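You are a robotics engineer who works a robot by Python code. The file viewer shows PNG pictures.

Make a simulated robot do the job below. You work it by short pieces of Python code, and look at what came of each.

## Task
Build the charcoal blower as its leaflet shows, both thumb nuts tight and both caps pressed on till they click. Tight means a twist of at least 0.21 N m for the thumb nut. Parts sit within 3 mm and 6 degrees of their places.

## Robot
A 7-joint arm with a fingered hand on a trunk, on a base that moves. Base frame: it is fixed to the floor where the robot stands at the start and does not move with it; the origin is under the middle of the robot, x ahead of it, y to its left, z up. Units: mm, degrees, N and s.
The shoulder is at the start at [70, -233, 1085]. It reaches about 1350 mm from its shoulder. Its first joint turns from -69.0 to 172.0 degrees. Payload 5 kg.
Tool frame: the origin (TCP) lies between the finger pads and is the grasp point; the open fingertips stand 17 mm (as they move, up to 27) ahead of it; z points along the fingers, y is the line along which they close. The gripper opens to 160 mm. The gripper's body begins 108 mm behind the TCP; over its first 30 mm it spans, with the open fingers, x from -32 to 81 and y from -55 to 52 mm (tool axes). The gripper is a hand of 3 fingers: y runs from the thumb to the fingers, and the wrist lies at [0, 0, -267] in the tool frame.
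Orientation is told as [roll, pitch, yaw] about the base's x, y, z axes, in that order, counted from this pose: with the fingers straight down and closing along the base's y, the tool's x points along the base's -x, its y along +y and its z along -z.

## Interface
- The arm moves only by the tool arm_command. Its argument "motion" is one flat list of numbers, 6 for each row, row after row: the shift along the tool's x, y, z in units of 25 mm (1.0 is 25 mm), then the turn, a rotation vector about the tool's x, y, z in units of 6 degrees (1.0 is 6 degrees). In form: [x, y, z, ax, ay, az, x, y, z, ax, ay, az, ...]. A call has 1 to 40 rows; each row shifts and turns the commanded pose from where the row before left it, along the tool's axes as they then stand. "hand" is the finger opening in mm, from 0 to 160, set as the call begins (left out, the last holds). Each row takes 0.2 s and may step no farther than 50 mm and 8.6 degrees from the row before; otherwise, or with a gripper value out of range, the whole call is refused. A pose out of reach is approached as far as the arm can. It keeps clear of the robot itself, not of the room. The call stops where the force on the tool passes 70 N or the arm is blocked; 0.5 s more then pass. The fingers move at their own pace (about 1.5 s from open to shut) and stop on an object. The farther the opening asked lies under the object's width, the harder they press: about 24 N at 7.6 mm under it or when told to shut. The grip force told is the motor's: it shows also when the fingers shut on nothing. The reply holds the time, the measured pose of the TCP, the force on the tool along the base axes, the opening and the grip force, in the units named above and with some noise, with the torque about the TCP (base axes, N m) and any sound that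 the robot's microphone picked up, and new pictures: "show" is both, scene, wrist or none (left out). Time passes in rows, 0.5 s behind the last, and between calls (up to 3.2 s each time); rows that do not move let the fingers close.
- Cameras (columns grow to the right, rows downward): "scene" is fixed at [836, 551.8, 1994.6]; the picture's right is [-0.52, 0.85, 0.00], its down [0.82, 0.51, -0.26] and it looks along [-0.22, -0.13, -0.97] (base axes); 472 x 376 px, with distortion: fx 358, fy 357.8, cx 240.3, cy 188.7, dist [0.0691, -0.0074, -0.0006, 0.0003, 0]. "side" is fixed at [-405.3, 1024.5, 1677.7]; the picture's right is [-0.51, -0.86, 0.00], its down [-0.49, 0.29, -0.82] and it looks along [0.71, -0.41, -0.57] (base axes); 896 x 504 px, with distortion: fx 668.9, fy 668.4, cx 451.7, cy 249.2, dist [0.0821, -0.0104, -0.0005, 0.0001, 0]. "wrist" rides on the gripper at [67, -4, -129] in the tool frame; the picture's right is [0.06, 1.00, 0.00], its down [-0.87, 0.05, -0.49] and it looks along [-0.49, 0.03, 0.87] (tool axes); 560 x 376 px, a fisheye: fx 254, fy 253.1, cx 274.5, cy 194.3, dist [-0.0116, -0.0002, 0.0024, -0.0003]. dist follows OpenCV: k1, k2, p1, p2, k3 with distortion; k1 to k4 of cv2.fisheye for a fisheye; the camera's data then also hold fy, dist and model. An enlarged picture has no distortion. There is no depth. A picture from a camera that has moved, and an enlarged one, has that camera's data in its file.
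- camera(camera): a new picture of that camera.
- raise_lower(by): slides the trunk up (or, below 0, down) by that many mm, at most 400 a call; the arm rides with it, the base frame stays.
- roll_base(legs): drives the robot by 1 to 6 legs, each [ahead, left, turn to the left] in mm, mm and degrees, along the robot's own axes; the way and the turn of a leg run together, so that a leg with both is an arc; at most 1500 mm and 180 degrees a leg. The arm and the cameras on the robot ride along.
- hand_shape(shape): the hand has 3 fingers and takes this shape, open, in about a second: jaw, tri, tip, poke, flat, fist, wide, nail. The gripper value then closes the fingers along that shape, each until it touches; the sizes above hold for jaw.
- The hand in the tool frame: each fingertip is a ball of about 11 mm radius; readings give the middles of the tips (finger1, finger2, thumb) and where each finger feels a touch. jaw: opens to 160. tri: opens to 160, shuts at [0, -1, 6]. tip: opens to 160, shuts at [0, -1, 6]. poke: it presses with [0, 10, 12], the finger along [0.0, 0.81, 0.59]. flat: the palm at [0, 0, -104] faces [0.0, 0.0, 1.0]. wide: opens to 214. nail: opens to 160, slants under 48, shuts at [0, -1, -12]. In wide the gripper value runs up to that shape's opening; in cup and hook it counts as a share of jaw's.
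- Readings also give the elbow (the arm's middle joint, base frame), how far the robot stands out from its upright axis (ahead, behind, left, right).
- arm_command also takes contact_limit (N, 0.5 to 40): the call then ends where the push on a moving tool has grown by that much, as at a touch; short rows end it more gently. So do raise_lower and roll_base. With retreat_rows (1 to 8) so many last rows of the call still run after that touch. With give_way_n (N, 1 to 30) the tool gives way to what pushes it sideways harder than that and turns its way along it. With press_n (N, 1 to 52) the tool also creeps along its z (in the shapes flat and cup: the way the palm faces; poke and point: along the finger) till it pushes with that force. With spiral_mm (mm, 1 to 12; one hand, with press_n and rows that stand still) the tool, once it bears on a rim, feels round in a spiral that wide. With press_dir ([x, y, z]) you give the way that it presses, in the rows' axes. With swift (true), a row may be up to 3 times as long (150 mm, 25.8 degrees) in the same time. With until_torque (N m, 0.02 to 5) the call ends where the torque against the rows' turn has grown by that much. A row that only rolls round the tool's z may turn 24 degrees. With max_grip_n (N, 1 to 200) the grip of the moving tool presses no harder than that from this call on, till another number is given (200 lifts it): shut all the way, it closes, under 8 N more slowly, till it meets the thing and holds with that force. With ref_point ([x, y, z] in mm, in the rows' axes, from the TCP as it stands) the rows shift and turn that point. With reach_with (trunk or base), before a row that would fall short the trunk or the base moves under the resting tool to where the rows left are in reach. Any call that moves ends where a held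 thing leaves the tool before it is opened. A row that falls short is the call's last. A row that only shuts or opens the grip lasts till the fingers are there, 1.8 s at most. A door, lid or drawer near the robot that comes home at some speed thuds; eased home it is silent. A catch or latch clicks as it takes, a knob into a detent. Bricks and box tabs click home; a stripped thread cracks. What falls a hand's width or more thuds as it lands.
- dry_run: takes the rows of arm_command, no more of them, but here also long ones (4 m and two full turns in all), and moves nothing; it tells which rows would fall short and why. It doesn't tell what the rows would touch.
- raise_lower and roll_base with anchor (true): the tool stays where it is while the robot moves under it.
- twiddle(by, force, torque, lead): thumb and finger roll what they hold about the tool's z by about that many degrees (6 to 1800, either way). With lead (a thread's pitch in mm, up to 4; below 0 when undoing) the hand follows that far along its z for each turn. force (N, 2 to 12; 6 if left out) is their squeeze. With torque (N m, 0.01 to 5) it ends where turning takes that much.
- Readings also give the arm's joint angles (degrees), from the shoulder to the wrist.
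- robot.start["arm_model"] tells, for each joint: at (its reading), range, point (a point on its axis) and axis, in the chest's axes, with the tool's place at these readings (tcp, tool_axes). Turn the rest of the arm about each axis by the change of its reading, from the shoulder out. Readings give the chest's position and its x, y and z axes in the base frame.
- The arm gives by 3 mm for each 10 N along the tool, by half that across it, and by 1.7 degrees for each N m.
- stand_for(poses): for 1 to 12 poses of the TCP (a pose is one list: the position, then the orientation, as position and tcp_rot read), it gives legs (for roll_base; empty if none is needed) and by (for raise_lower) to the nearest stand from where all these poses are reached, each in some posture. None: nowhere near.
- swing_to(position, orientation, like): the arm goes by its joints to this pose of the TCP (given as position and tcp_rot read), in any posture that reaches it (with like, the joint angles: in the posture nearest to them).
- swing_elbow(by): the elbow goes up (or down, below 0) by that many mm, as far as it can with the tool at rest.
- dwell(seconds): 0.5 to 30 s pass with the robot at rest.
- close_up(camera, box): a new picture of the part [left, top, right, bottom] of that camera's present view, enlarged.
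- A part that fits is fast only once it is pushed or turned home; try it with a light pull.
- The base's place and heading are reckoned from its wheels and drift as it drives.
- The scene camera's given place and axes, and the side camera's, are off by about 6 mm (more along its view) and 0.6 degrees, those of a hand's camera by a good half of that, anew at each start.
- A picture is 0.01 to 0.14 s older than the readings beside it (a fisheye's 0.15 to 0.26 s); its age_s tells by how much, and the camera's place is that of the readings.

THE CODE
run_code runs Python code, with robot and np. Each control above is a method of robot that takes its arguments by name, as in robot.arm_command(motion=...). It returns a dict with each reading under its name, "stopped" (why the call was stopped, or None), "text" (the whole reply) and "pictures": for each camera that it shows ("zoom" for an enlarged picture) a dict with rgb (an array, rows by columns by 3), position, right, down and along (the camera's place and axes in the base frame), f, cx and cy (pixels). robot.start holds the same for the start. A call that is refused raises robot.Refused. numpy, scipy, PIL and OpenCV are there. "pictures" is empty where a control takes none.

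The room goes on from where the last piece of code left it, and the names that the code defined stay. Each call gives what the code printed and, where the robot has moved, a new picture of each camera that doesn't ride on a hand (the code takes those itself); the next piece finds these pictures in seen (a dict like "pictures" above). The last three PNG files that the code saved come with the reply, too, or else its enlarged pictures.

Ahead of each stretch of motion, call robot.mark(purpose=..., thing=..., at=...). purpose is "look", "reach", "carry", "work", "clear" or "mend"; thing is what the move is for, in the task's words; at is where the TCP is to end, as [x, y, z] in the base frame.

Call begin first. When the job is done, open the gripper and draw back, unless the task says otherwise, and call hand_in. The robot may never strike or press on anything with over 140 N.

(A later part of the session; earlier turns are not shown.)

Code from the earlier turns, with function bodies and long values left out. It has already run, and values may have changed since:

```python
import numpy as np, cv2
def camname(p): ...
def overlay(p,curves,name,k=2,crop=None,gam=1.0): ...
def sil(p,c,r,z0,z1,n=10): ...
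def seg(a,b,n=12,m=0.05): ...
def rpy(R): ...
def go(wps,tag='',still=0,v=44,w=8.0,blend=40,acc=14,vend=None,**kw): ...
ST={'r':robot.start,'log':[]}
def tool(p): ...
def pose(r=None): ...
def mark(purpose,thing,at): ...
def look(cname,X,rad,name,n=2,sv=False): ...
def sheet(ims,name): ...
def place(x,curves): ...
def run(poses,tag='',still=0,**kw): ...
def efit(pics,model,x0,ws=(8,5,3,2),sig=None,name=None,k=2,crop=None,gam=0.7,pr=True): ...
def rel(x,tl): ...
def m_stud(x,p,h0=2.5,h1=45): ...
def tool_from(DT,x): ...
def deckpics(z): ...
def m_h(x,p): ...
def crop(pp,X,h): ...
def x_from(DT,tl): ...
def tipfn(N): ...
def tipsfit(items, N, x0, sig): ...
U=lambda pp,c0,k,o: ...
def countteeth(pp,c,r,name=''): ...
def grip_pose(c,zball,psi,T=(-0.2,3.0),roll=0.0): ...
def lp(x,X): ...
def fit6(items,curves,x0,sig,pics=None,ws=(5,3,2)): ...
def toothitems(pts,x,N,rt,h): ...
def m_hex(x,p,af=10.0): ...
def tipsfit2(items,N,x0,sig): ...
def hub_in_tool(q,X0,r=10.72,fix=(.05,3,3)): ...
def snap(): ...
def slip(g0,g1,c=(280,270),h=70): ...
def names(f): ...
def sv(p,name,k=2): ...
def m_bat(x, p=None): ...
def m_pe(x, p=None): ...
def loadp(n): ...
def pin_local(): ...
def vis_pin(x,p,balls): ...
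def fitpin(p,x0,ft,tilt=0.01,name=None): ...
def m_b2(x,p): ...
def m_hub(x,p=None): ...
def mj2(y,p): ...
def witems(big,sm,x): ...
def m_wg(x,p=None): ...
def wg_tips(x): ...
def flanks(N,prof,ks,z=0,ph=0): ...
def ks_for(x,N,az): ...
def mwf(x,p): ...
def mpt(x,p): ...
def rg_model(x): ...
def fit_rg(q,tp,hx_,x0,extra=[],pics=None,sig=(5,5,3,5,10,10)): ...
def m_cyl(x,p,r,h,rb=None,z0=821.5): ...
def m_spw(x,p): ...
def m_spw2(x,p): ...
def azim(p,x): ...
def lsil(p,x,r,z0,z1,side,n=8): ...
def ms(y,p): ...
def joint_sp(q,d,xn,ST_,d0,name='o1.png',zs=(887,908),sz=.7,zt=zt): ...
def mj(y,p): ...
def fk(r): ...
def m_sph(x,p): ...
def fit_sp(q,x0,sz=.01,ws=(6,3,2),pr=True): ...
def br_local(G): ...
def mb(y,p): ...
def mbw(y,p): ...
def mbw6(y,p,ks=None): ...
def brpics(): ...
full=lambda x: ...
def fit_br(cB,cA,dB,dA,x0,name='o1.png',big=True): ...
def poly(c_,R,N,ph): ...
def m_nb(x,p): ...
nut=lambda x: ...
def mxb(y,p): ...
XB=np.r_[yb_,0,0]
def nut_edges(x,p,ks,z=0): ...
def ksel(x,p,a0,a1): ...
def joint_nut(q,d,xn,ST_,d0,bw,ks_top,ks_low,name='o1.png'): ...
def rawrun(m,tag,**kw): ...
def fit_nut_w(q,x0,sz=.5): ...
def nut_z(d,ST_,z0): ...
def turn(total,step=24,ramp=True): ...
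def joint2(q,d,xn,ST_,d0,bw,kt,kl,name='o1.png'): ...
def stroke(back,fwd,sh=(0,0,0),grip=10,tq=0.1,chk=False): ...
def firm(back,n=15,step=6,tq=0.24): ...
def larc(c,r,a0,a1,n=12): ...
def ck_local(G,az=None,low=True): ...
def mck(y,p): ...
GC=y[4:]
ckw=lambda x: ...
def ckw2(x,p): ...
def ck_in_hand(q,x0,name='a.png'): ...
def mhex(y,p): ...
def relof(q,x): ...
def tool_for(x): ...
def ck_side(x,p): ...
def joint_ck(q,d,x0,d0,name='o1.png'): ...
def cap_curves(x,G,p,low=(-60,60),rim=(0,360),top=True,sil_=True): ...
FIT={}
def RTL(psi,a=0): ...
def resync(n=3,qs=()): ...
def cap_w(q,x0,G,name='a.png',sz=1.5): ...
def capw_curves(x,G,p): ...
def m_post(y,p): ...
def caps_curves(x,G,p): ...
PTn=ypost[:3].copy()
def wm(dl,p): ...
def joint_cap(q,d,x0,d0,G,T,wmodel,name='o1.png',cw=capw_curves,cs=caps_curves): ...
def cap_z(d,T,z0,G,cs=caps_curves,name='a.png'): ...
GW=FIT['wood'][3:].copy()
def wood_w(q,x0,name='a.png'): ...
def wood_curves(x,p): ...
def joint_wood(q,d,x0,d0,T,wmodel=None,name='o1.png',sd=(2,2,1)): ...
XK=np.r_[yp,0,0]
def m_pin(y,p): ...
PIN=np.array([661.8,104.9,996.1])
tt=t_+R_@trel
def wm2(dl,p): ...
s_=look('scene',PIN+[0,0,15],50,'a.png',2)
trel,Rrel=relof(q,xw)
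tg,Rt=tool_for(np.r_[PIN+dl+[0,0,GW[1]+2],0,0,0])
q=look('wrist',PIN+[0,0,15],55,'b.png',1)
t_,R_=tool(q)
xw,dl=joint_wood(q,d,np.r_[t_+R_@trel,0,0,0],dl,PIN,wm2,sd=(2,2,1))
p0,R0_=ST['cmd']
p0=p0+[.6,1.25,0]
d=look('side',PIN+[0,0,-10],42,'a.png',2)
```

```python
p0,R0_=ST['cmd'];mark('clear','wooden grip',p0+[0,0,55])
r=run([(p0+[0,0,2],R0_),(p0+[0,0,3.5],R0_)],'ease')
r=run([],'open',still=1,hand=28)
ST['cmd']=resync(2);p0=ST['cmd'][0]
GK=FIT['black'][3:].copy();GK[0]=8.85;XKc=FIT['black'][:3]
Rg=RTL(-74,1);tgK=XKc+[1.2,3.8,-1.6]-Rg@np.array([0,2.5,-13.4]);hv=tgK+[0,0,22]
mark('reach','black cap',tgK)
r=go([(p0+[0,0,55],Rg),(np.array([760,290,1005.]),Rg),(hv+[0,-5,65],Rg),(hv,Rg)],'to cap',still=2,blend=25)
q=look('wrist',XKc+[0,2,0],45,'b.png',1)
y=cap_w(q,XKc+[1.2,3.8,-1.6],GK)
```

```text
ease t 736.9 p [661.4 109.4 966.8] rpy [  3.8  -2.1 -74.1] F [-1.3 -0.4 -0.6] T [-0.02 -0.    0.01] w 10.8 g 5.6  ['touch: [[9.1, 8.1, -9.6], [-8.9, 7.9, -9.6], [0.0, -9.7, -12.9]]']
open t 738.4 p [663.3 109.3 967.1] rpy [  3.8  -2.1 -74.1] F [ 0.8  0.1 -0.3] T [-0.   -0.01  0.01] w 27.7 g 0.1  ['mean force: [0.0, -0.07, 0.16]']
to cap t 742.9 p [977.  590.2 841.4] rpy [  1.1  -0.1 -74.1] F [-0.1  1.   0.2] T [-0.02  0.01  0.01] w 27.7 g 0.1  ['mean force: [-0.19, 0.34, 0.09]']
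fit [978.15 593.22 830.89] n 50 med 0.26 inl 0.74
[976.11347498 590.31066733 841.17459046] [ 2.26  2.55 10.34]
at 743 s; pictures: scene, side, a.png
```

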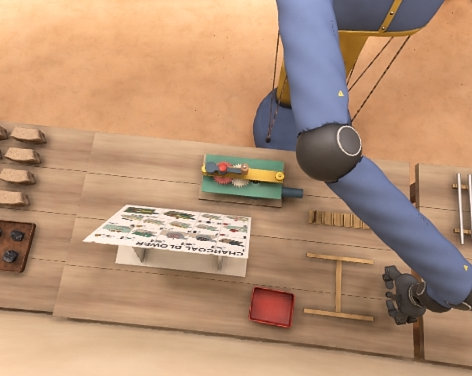

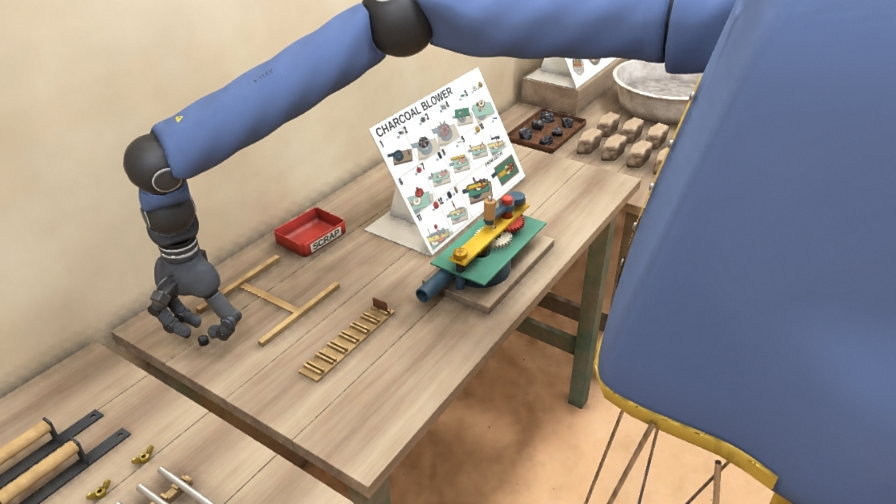

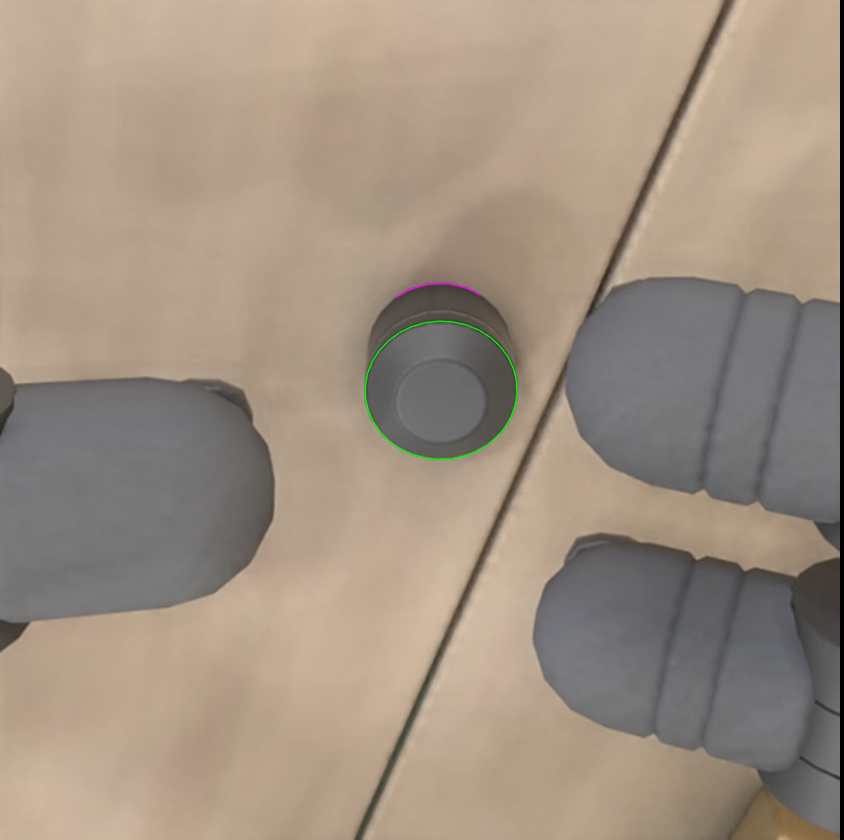

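```python
t_,R_=tool(q);ST['cmd']=(t_,ST['cmd'][1])
tg=y+[-.1,.3,.6]-Rg@np.array([0,2.6,-13.4]);print(tg)
r=run([(tg+[0,0,12],Rg),(tg+[0,0,5],Rg)],'down')
r=run([(tg+[0,0,z_],Rg) for z_ in (3,1.5,0,-1,-2,-3)],'touch',contact_limit=2)
q=look('wrist',XKc+[0,4,0],45,'b.png',1);y=cap_w(q,y,GK,'b.png')
dP=look('side',np.array([660,75,965.]),42,'a.png',3);sP=look('scene',np.array([660,75,965.]),70,'a.png',3)
sheet([overlay(dP,ck_side(XK,dP)[6:]+m_pin(np.r_[PIN,0,0],dP)[2:3],None,1.3),overlay(sP,[],None,1.6)],'a.png')
```

```text
[975.77200563 592.86616001 818.04385657]
down t 743.8 p [975.3 593.8 824. ] rpy [  1.1  -0.1 -74.1] F [-0.  -0.1  0.1] T [-0.    0.01  0.01] w 27.7 g 0.1  []
touch t 745.4 p [976.3 594.3 819.3] rpy [  1.1  -0.1 -74.1] F [ 0.3 -0.  -0.2] T [-0.    0.02  0.02] w 28.1 g 0.1 STOP stopped in row 6: the force on the tool changed by as much as was asked; the commanded pose now lies on the row's line, as far along as the tool got []
fit [978.3  590.84 830.77] n 50 med 0.26 inl 0.8
[976.09875615 590.97010399 818.27525088] [ -0.76   2.3  -12.46]
at 745 s; pictures: scene, side, b.png, a.png
```

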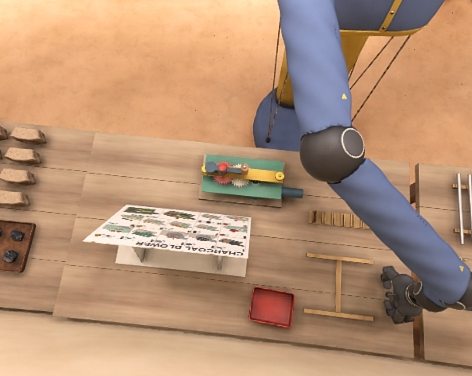

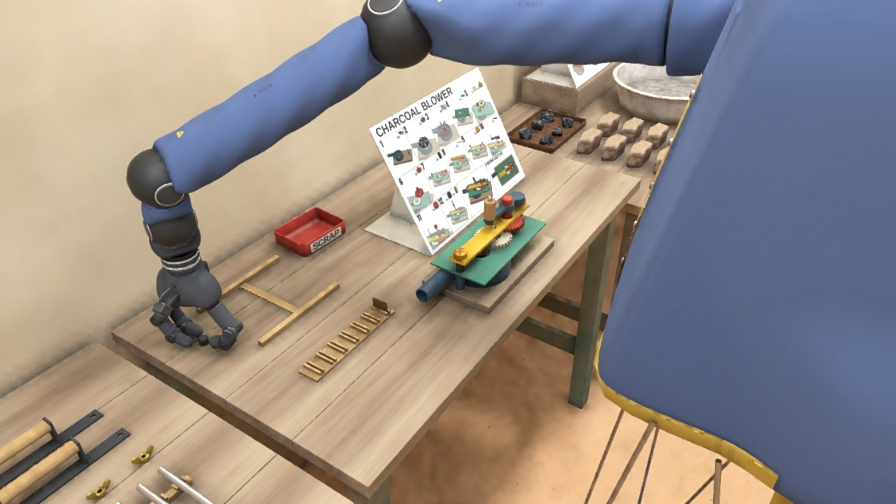

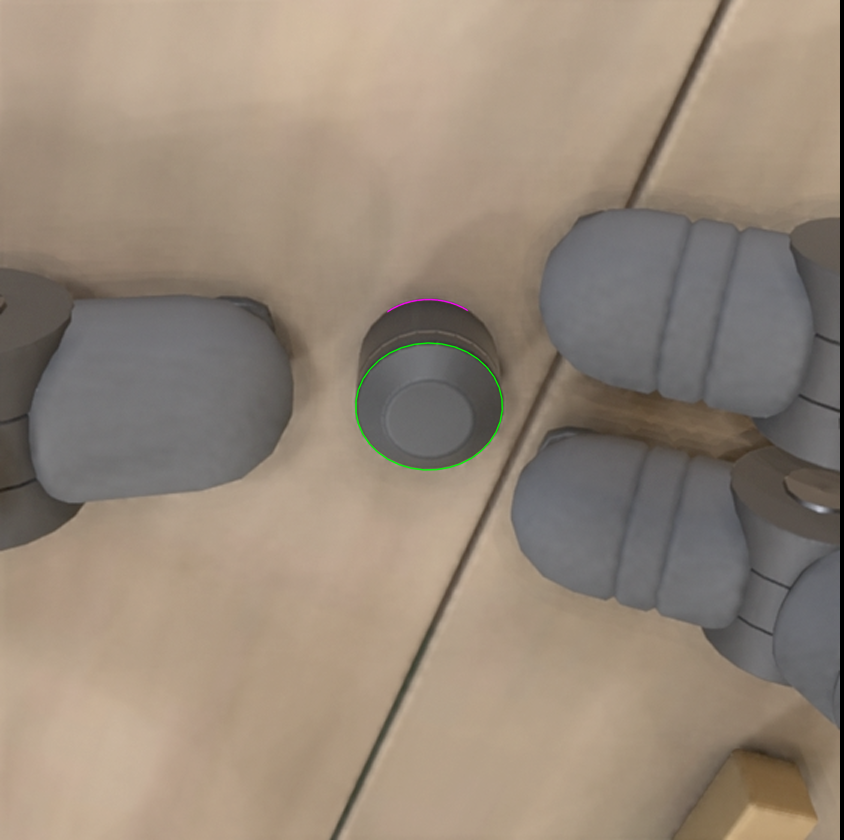

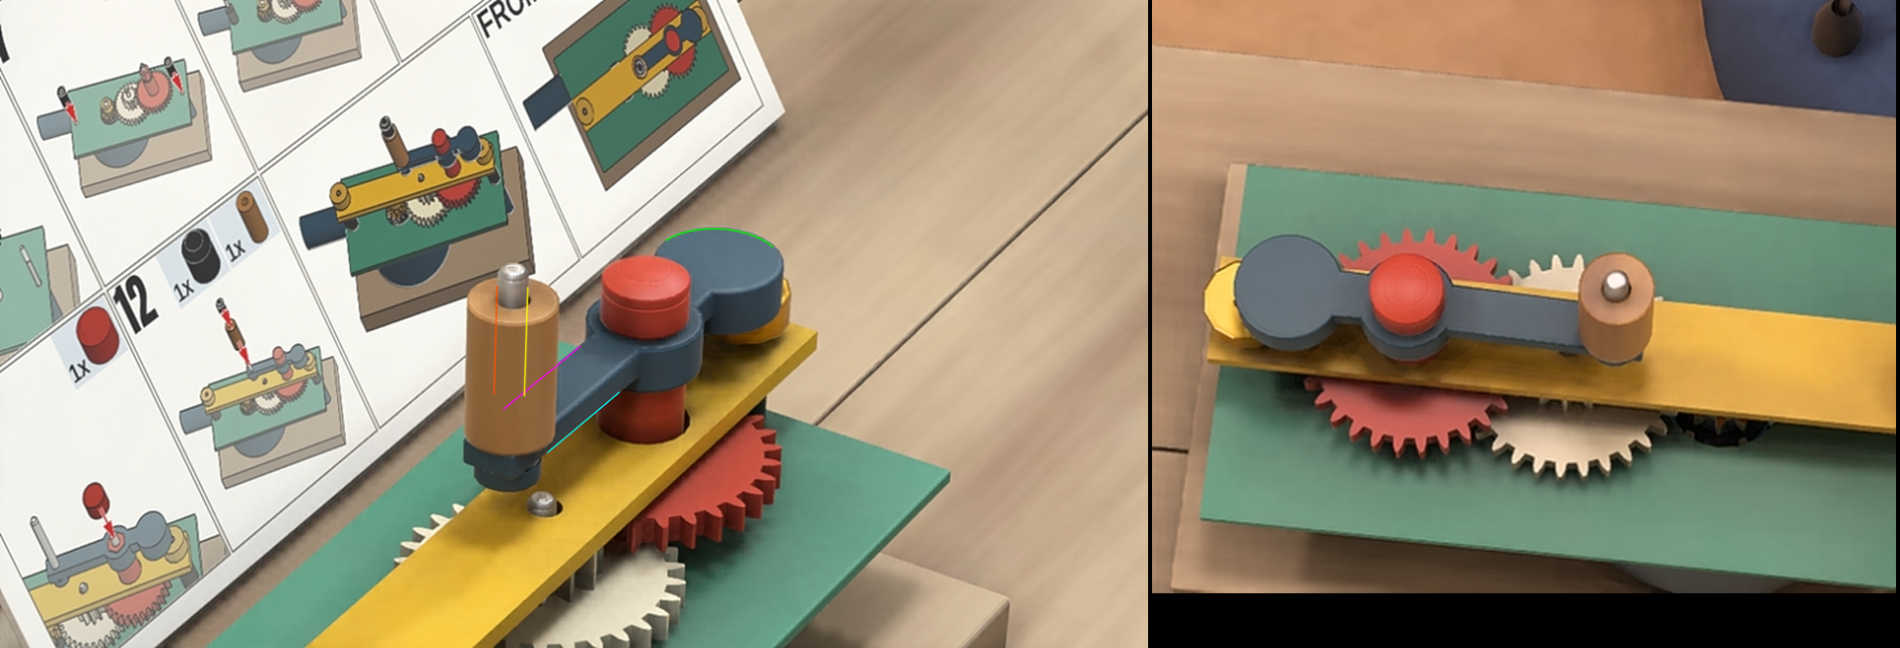

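```python
p0,R0_=ST['cmd'];p0=p0+R0_@np.array([-.4,0,0])-[0,0,.9]
r=run([(p0,R0_)],'set')
r=run([],'close',still=2,hand=0,max_grip_n=5)
mark('carry','black cap',[662,107,988])
r=run([(p0+[0,0,3],R0_),(p0+[0,0,10],R0_)],'lift',still=2)
q=look('wrist',XKc+[0,4,9],40,'a.png',1);d=look('side',XKc+[0,0,5],35,'a.png',2);print(r['fingertips'])
sheet([overlay(q,[],None,1.5,None,.55),overlay(d,[],None,2.5,crop(d,XKc+[0,0,5],140),.55)],'a.png')
```

```text
set t 746.0 p [976.4 593.6 818.8] rpy [  1.1  -0.1 -74.1] F [-0.4 -0.3  1. ] T [-0.04  0.08 -0.03] w 28.1 g 0.1  ['touch: [-, [-12.9, 18.1, -0.9], [0.1, -26.8, -1.9]]']
close t 747.0 p [976.9 593.3 818.1] rpy [  1.1  -0.1 -74.1] F [-0.2  0.4  3.3] T [ 0.01 -0.04  0.01] w 7.4 g 1.9  ['mean force: [-0.33, -0.26, 2.17]', 'touch: [[8.7, 9.4, -7.6], [-10.5, 8.4, -8.1], [0.1, -12.1, -8.0]]']
lift t 748.0 p [977.3 593.7 829.2] rpy [  1.1  -0.1 -74.1] F [ 0.  -0.4  0. ] T [ 0.03  0.01 -0.01] w 5.9 g 5.1  ['mean force: [-0.01, 0.02, 0.06]', 'touch: [[6.8, 7.2, -11.4], [-8.0, 6.6, -11.4], [-0.3, -7.2, -12.7]]']
[[14.7, 11.8, -11.3], [-14.7, 10.5, -12.4], [-0.3, -17.2, -13.8]]
at 748 s; pictures: scene, side, a.png
```

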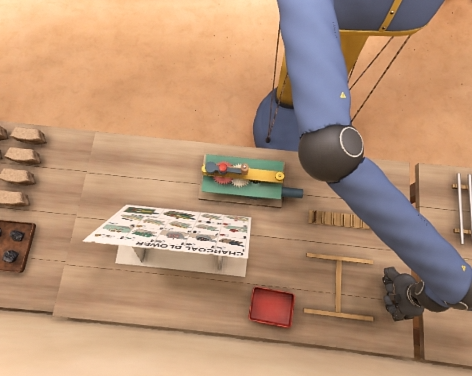

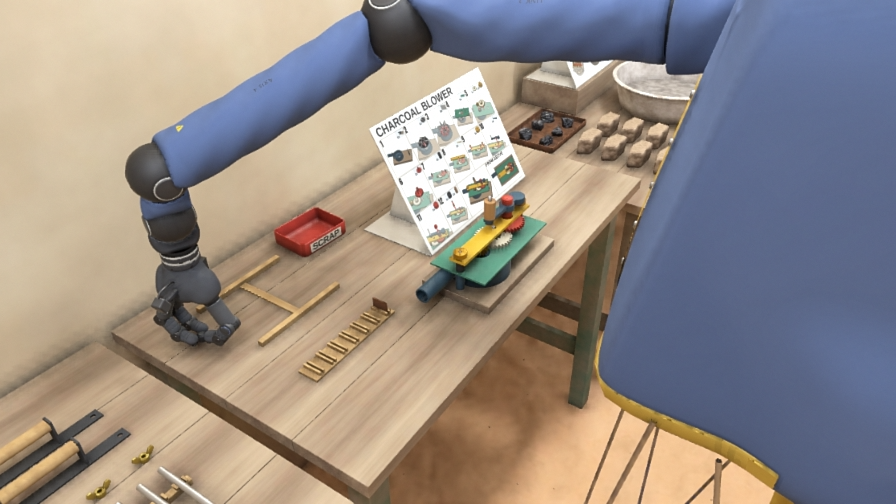

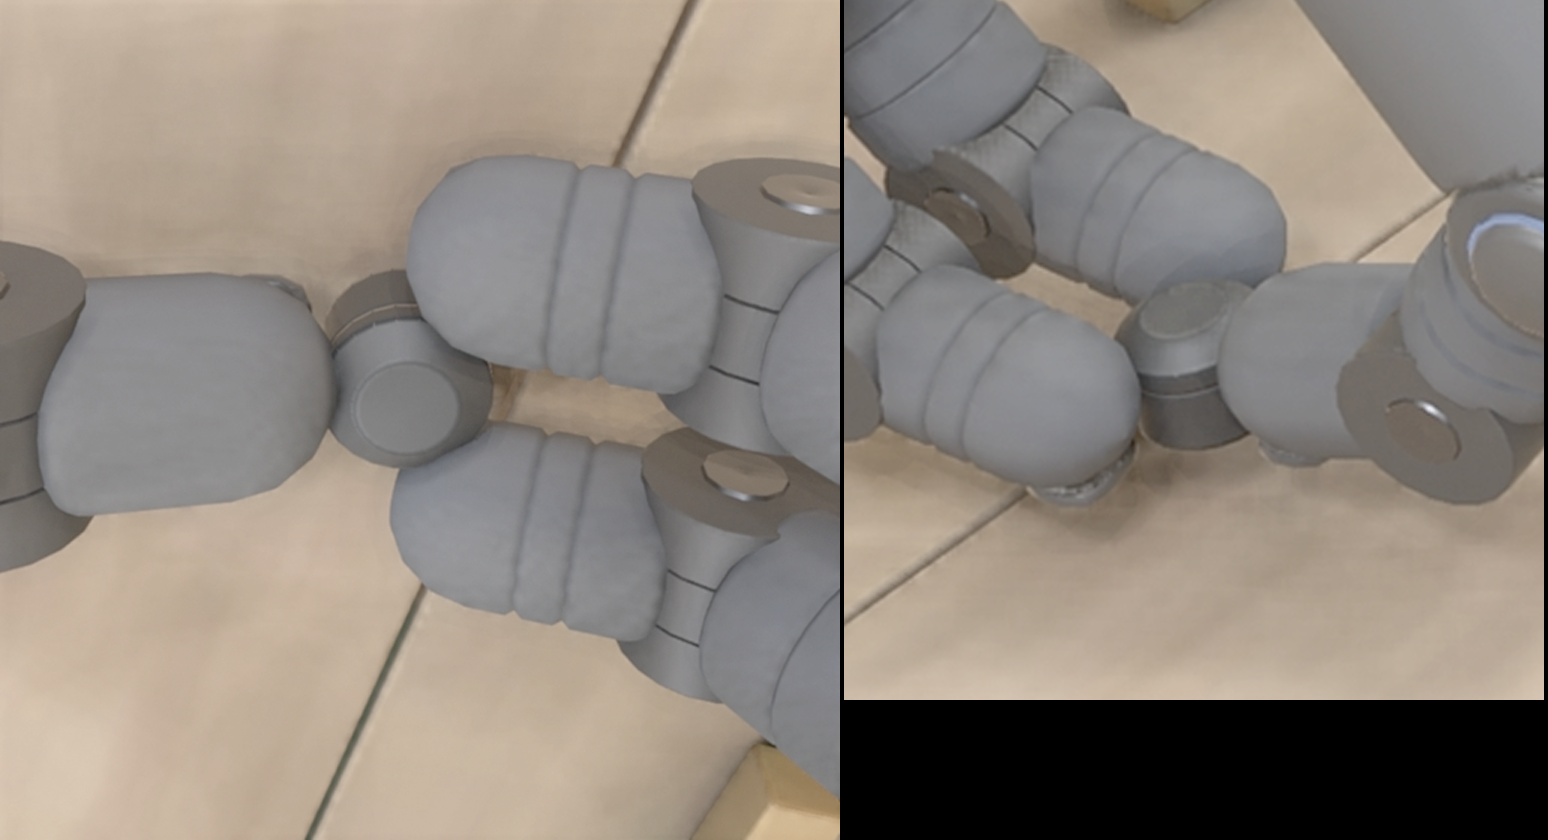

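```python
def kw_curves(x,G,p):
    r_,h,r2,ht=G;az=azim(p,x)
    return place(x,[larc([0,0,0],r_,az-5,az+55,10),larc([0,0,0],r_,az+120,az+172,10),larc([0,0,-h],r_,az-2,az+55,10),larc([0,0,0],r_,az-105,az-78,5),larc([0,0,ht],r2,0,360,24)])
def ks_curves(x,G,p):
    r_,h,r2,ht=G;az=azim(p,x)
    return place(x,[larc([0,0,0],r_,az-40,az+15,10),larc([0,0,-h],r_,az-40,az+25,10),larc([0,0,ht],r2,az-100,az+30,12),larc([0,0,0],r_,az-135,az-95,5)])
t_,R_=tool(q)
xk,dlk=joint_cap(q,d,np.r_[t_+R_@np.array([0,1.6,-13]),0,0,0],[1,4,-2],GK,XKc,lambda dl,p:[],cw=kw_curves,cs=ks_curves)
trel,Rrel=relof(q,xk);print(trel,Rrel[:,2])
def m_pin2(y,p):
    T=np.array(y[:3]);az=azim(p,np.r_[T,0,0,0])
    L=sil(p,T,3.9,988,993,6)
    L+=[larc(T-[0,0,.1],2.4,az+140,az+220,6)] if camname(p)=='side' else [larc(T-[0,0,2.2],3.8,az+100,az+260,14)]
    W=np.array([y[3],y[4],y[5]])
    return L+[larc(W,GW[0],az-130,az+130,30),larc(W+[0,0,.4],GW[2],az-70,az+70,10)]
ypin=efit([dP,sP],m_pin2,np.r_[PIN,PIN[:2],986],sig=[1,1,.5,1,1,1],ws=(5,3,2),name='b.png',k=4,crop=[crop(p_,PIN-[0,0,8],65) for p_ in (dP,sP)])
```

```text
fit [975.7  592.03 841.21  -0.98   2.3   -1.58   4.56  -2.33  12.13] n 95 med 0.32 inl 0.88
bottom-target [-0.55 -0.05 -2.77] rim-target [-0.06  0.16  9.35]
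[ -0.58973297   2.0341582  -12.79416373] [ 0.00425845  0.06176841 -0.99808142]
fit [661.96 104.68 996.51 661.63 104.18 986.13] n 124 med 0.52 inl 0.84
at 748 s; pictures: o1.png, b.png
```

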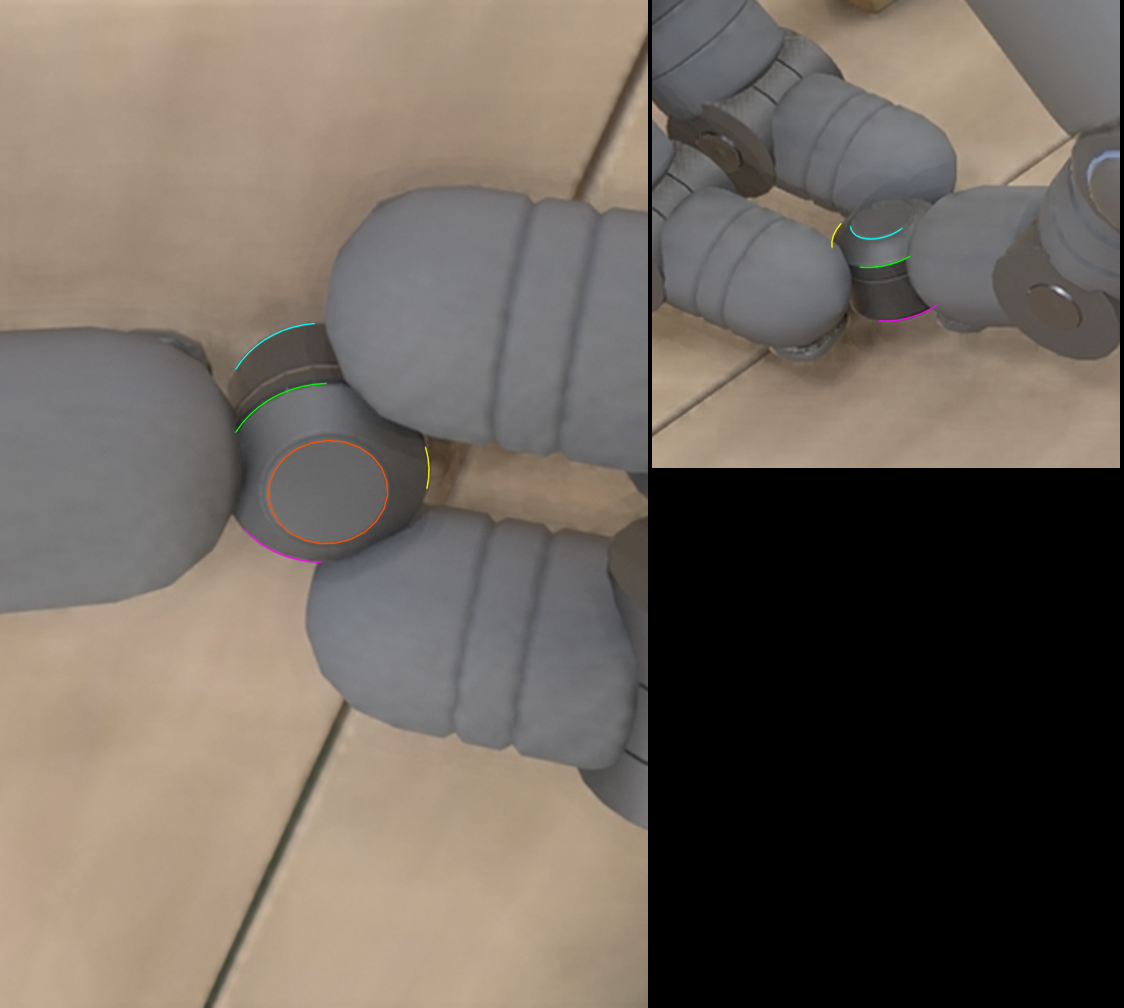

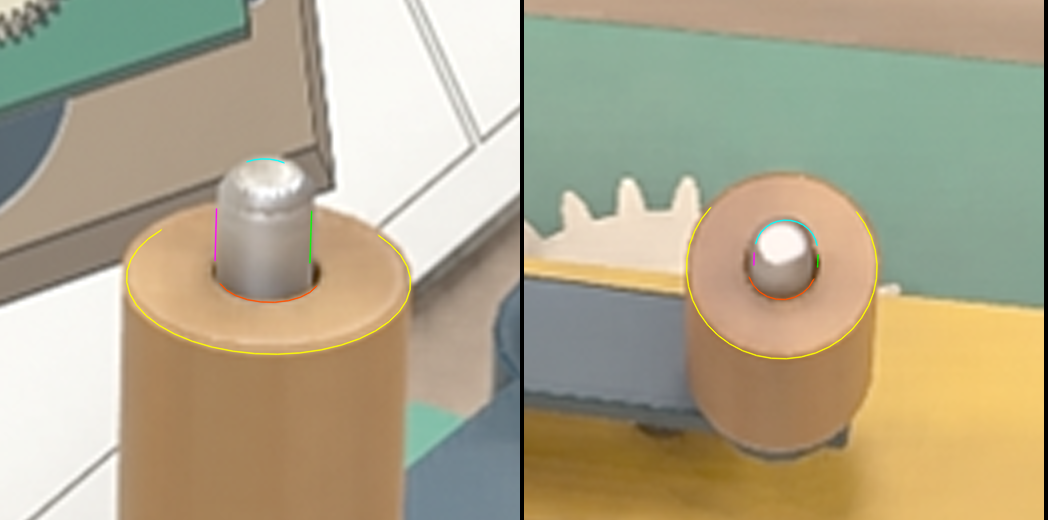

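```python
PIN=np.array([661.9,104.7,996.4]);WT=np.array([661.65,104.2,986.1])
tg,Rt=tool_for(np.r_[PIN+[-.3,3.0,.2+12.1+5],0,0,0]);print(tg,rpy(Rt))
ST['cmd']=resync(1,[q])
r=go([(np.array([960,570,905.]),Rg),(np.array([730,200,1030.]),Rt),(tg+[0,0,24],Rt),(tg,Rt)],'carry',still=2,v=44,blend=22,acc=12)
d=look('side',PIN+[0,0,5],32,'a.png',2);q=look('wrist',PIN+[0,0,8],50,'b.png',1)
def wm3(dl,p):
    x=XK+np.r_[dl,0,0,0];c=[-GC[2],0,0];az=azim(p,np.r_[place(x,[np.array([c])])[0][0],x[3:]]);W=WT+dl;aw=azim(p,np.r_[W,0,0,0])
    return place(XB+np.r_[dl+[-.2,0,0],0,0,0],[seg([5,18,0],[50,18,0],10,0),seg([25,-18,0],[50,-18,0],8,0)])+place(x,[larc(c,GC[3],az+110,az+250,14)])+[larc(W-[0,0,.3],GW[0],aw-15,aw+50,12),larc(W-[0,0,39.6],GW[0],aw-45,aw+45,12)]
t_,R_=tool(q)
xk,dl=joint_cap(q,d,np.r_[t_+R_@trel,0,0,0],[-.8,3,.2],GK,PIN,wm3,cw=kw_curves,cs=ks_curves)
```

```text
[ 660.23039763  107.97808595 1000.80724747] [  3.54135568   0.24399201 -74.00854705]
carry t 752.5 p [662.8 106.3 999.3] rpy [  3.5   0.1 -74. ] F [-0.7  0.7 -0.2] T [0.01 0.02 0.02] w 5.8 g 5.1  ['mean force: [-0.01, 0.5, -0.25]', 'touch: [[6.8, 8.2, -10.8], [-7.9, 6.3, -12.1], [0.6, -6.5, -12.7]]']
fit [ 661.66  105.83 1012.24    1.75   -0.34   -0.99    2.9    -0.66   11.6 ] n 145 med 0.5 inl 0.86
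bottom-target [ 0.82 -1.42  4.9 ] rim-target [ 0.75 -1.77 16.5 ]
at 753 s; pictures: scene, side, o1.png
```

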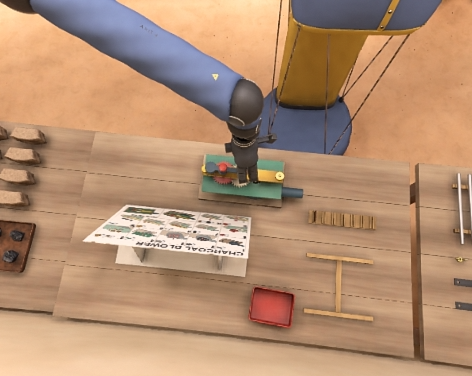

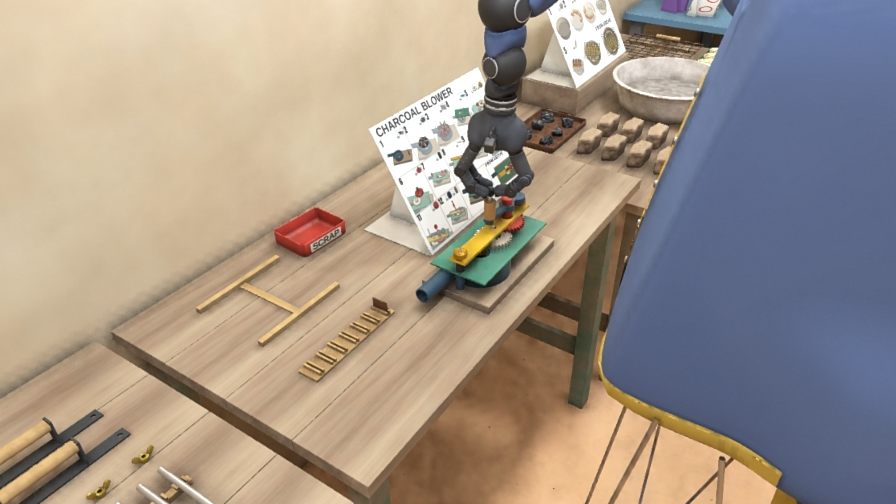

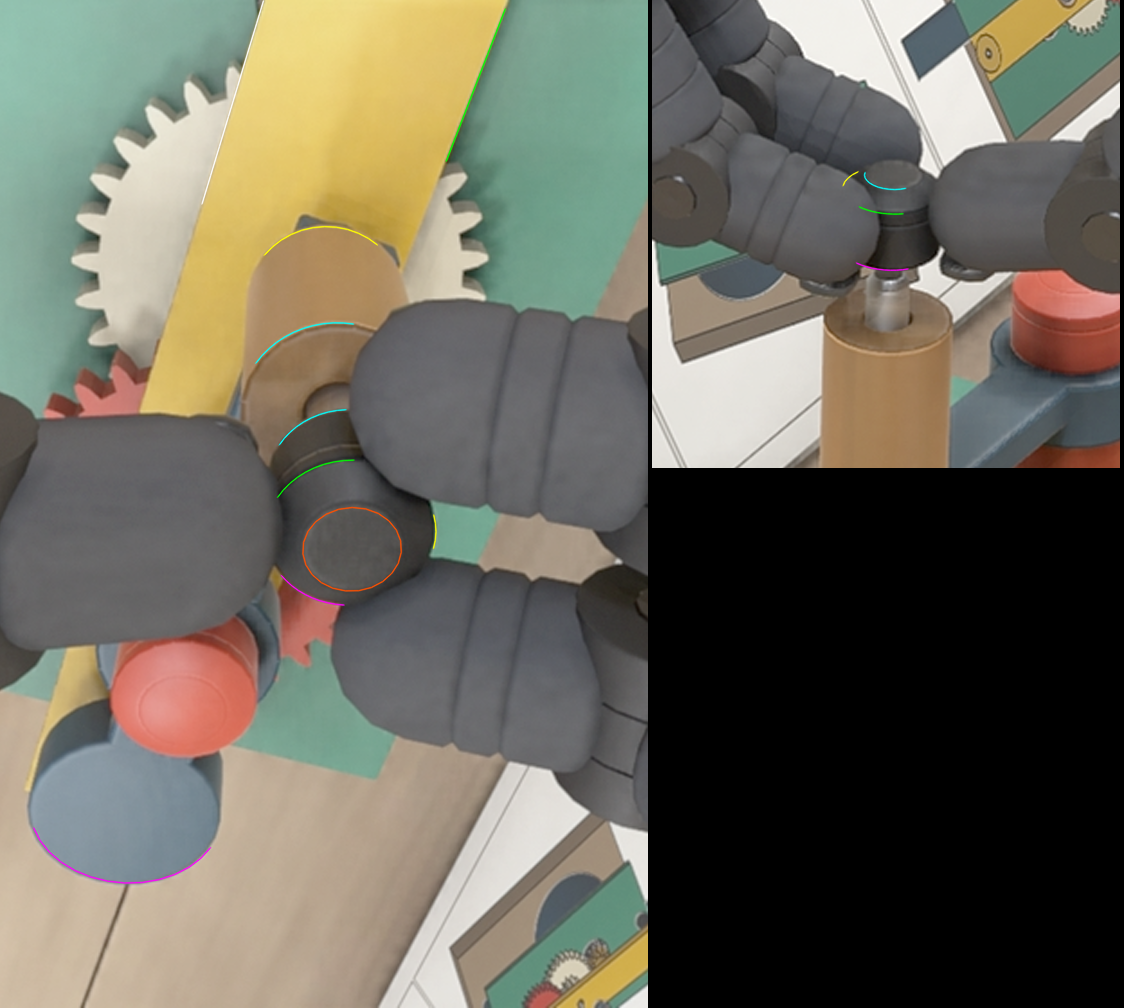

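```python
def ks_curves(x,G,p):
    r_,h,r2,ht=G;az=azim(p,x)
    return place(x,[larc([0,0,0],r_,az-15,az+45,10),larc([0,0,-h],r_,az-15,az+75,14),larc([0,0,ht],r2+.15,az-100,az+160,20),larc([0,0,0],r_,az+100,az+135,6)])
xk,dl=joint_cap(q,d,np.r_[xk[:3],0,0,0],dl,GK,PIN,wm3,cw=kw_curves,cs=ks_curves)
print((xk[:3]-t_)@R_)
overlay(d,ks_curves(xk-np.r_[dl,0,0,0],GK,d)+m_pin2(np.r_[PIN,WT],d),'a.png',5,crop(d,PIN+[0,0,6],80),.5)
```

```text
fit [ 661.56  106.04 1012.55    0.48   -0.34   -0.95    2.91   -0.81   11.93] n 161 med 0.48 inl 0.82
bottom-target [ 0.67 -1.47  5.03] rim-target [ 0.6  -1.57 16.96]
[  0.47436294   1.97514472 -14.78649439]
at 753 s; pictures: o1.png, a.png
```

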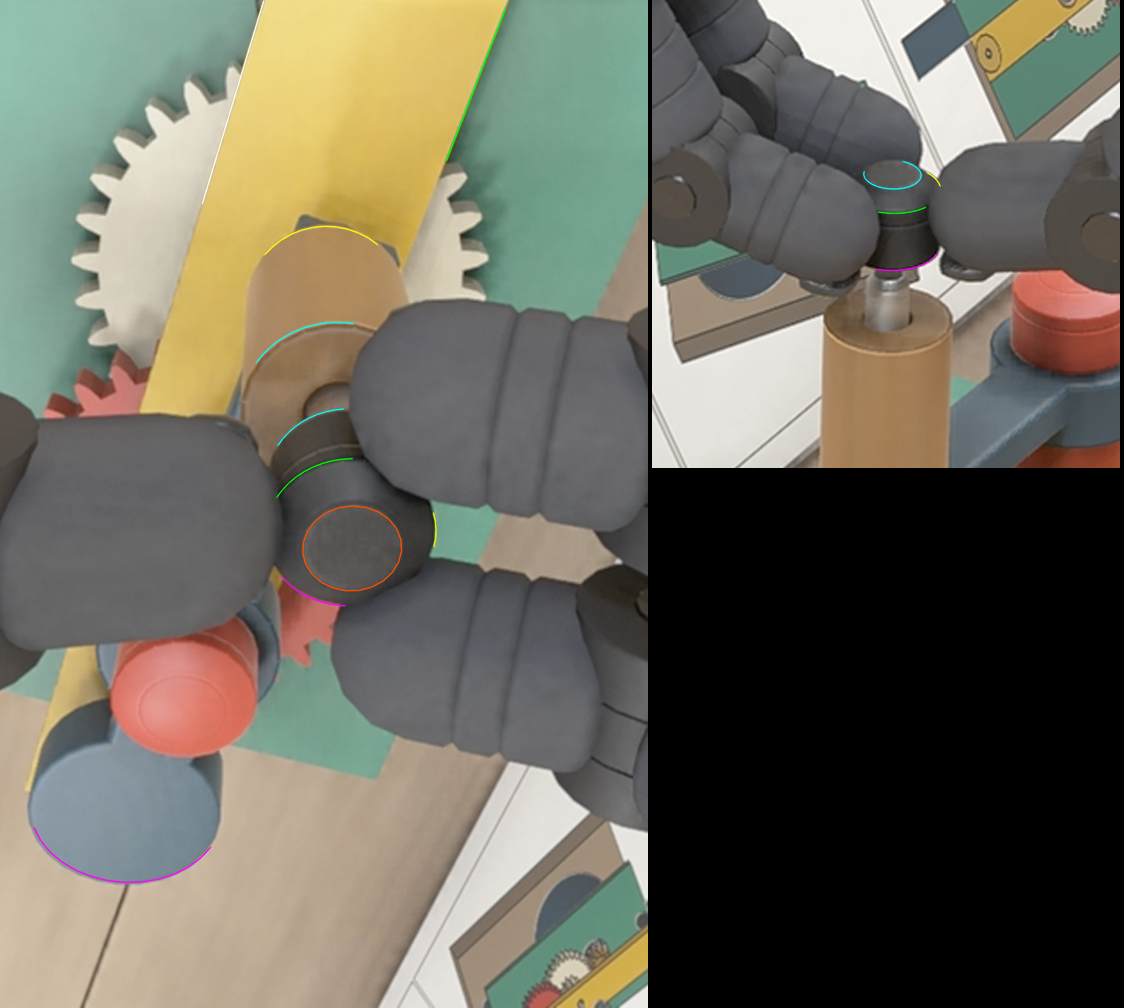

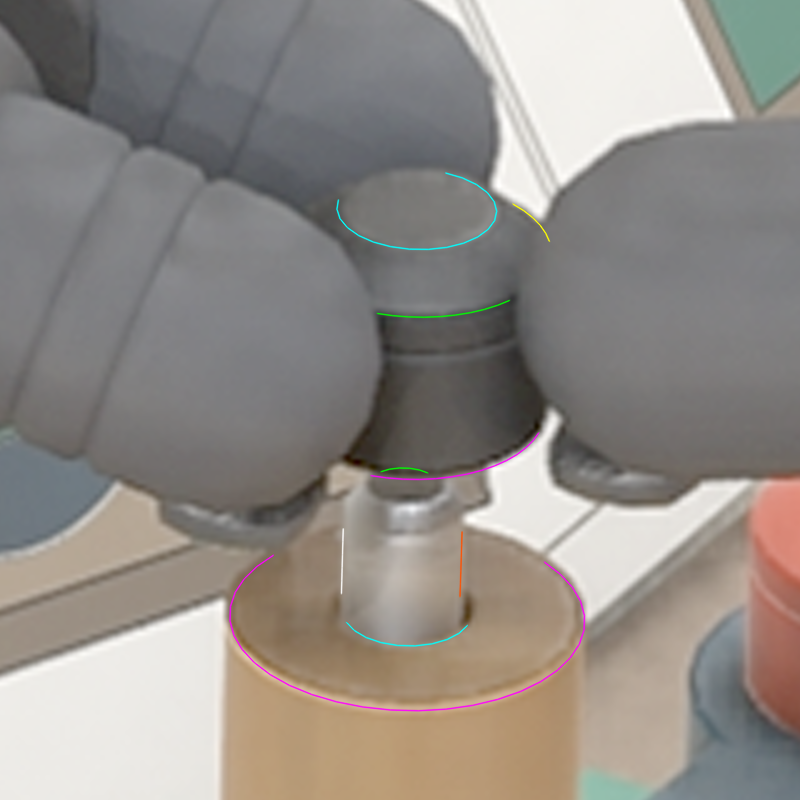

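```python
trel,Rrel=relof(q,xk)
p0,R0_=ST['cmd'];p0=p0+[-.67,1.47,-1.5]
mark('carry','black cap',pose()[0]-[0,0,13])
r=run([(p0,R0_)],'align',still=1)
r=run([(p0-[0,0,z_],R0_) for z_ in (1.5,3,4,5,6.5,8,9.5,10.5,11.5)],'lower',contact_limit=3)
d=look('side',PIN+[0,-15,-10],45,'a.png',2);print(p0-ST['cmd'][0])
yk=cap_z(d,PIN,1001,GK,ks_curves,None)
overlay(d,ks_curves(np.r_[PIN[0]+yk[1],PIN[1],yk[0],0,0,0],GK,d)+m_pin2(np.r_[PIN,WT],d)[3:4]+ck_side(XK,d)[6:7],'a.png',1.6,None,.6)
```

```text
align t 753.0 p [660.9 109.3 997.8] rpy [  3.3   0.2 -73.9] F [-0.4 -0.7  0. ] T [-0.04 -0.01  0.04] w 5.8 g 4.9  ['touch: [[6.8, 7.2, -11.3], [-8.4, 6.2, -12.2], [-0.2, -6.5, -13.3]]']
lower t 755.3 p [660.4 108.3 986.4] rpy [  3.3   0.2 -73.9] F [ 0.3  0.1 -0.2] T [0.03 0.03 0.  ] w 5.8 g 4.7  ['touch: [[7.0, 6.0, -11.1], [-8.0, 5.8, -12.1], [0.3, -7.2, -13.0]]']
[ 0.   0.  11.5]
fit [1000.48   -0.29] n 49 med 0.25 inl 0.88
at 755 s; pictures: scene, side, a.png
```

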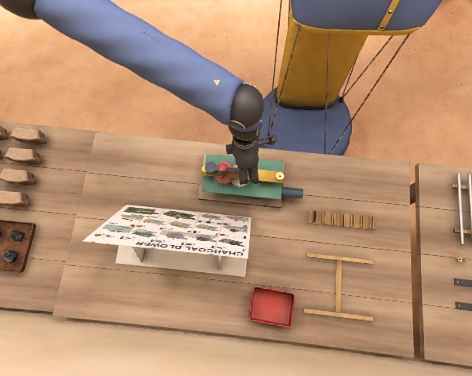

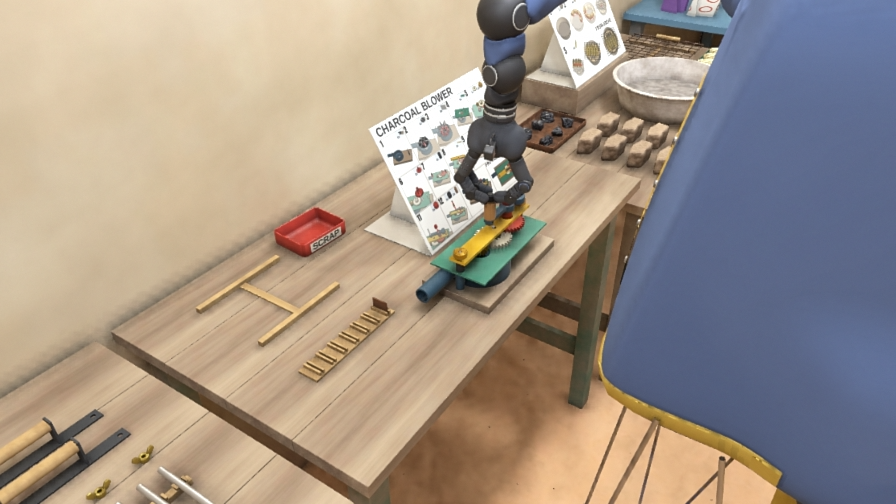

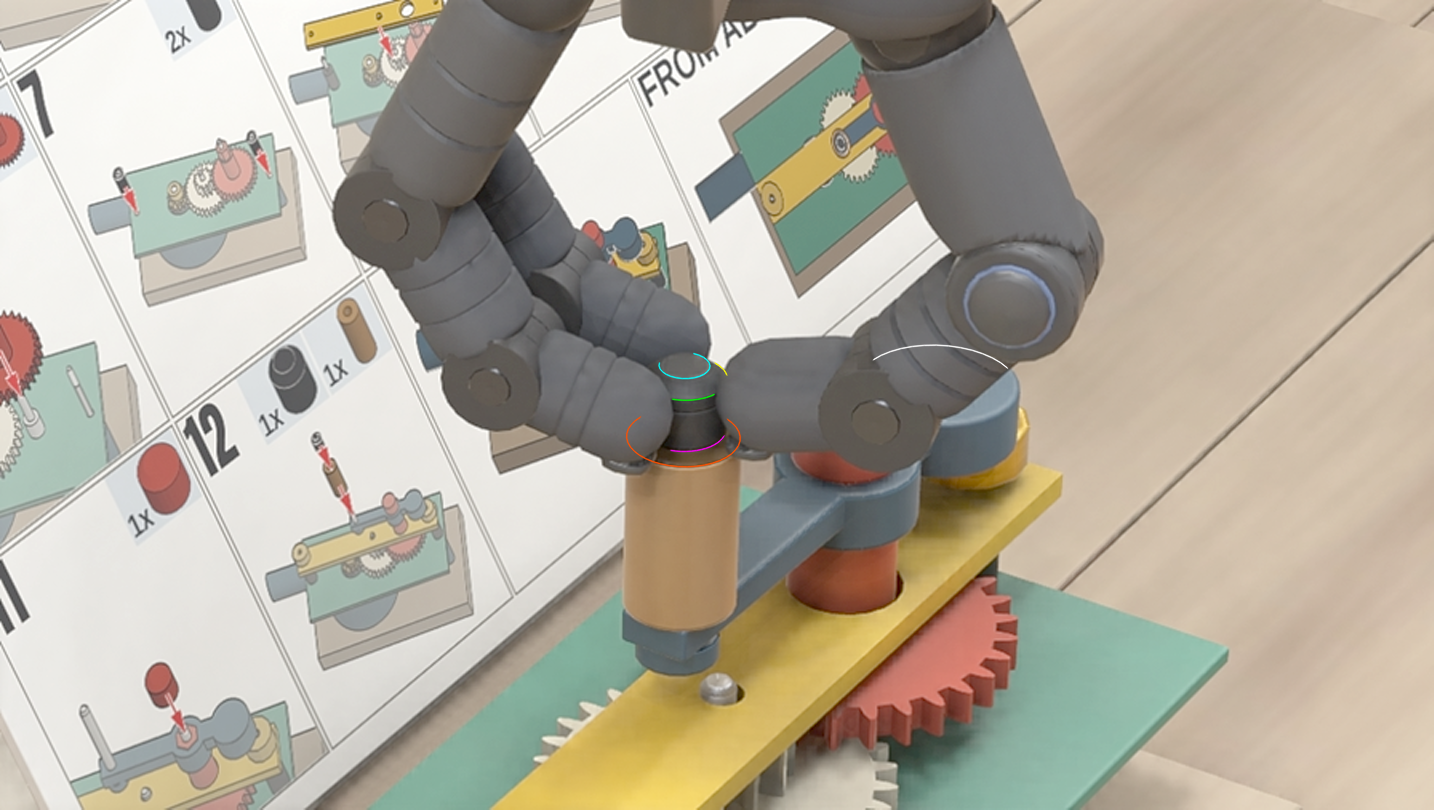

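```python
p0,R0_=ST['cmd'];PP=p0.copy();mark('work','black cap',pose()[0]-[0,0,4])
r=run([],'firm',still=1,hand=0,max_grip_n=20)
r=run([(PP+np.array([0,-.1,-1])*z_,R0_) for z_ in np.arange(1,6.1,1)],'press',still=0,contact_limit=25)
print(r['fingertips'])
d=look('side',PIN+[0,-15,-10],45,'a.png',2)
overlay(d,ks_curves(np.r_[PIN[0]+yk[1],PIN[1],yk[0],0,0,0],GK,d)+m_pin2(np.r_[PIN,WT],d)[3:4]+[larc(np.r_[PTn[:2],948.0],11.7,40,190)],'a.png',1.6,None,.6)
```

```text
firm t 756.0 p [660.5 108.  986.5] rpy [  3.3   0.2 -73.9] F [ 0.8 -0.  -0.6] T [-0.01  0.02  0.  ] w 3.7 g 19.9  ['mean force: [0.27, -0.21, 0.15]', 'touch: [[8.6, 7.2, -11.8], [-7.4, 6.3, -11.1], [1.0, -6.3, -13.7]]']
press t 757.6 p [660.8 108.3 982.7] rpy [  3.4   0.  -73.9] F [0.5 4.4 4.9] T [-0.08  0.02  0.01] w 3.4 g 20.0  ['touch: [[7.8, 7.1, -12.9], [-8.8, 7.1, -13.2], [-0.2, -6.2, -13.0]]']
[[15.0, 10.2, -11.4], [-15.2, 10.5, -13.4], [-0.5, -14.8, -15.1]]
at 758 s; pictures: scene, side, a.png
```

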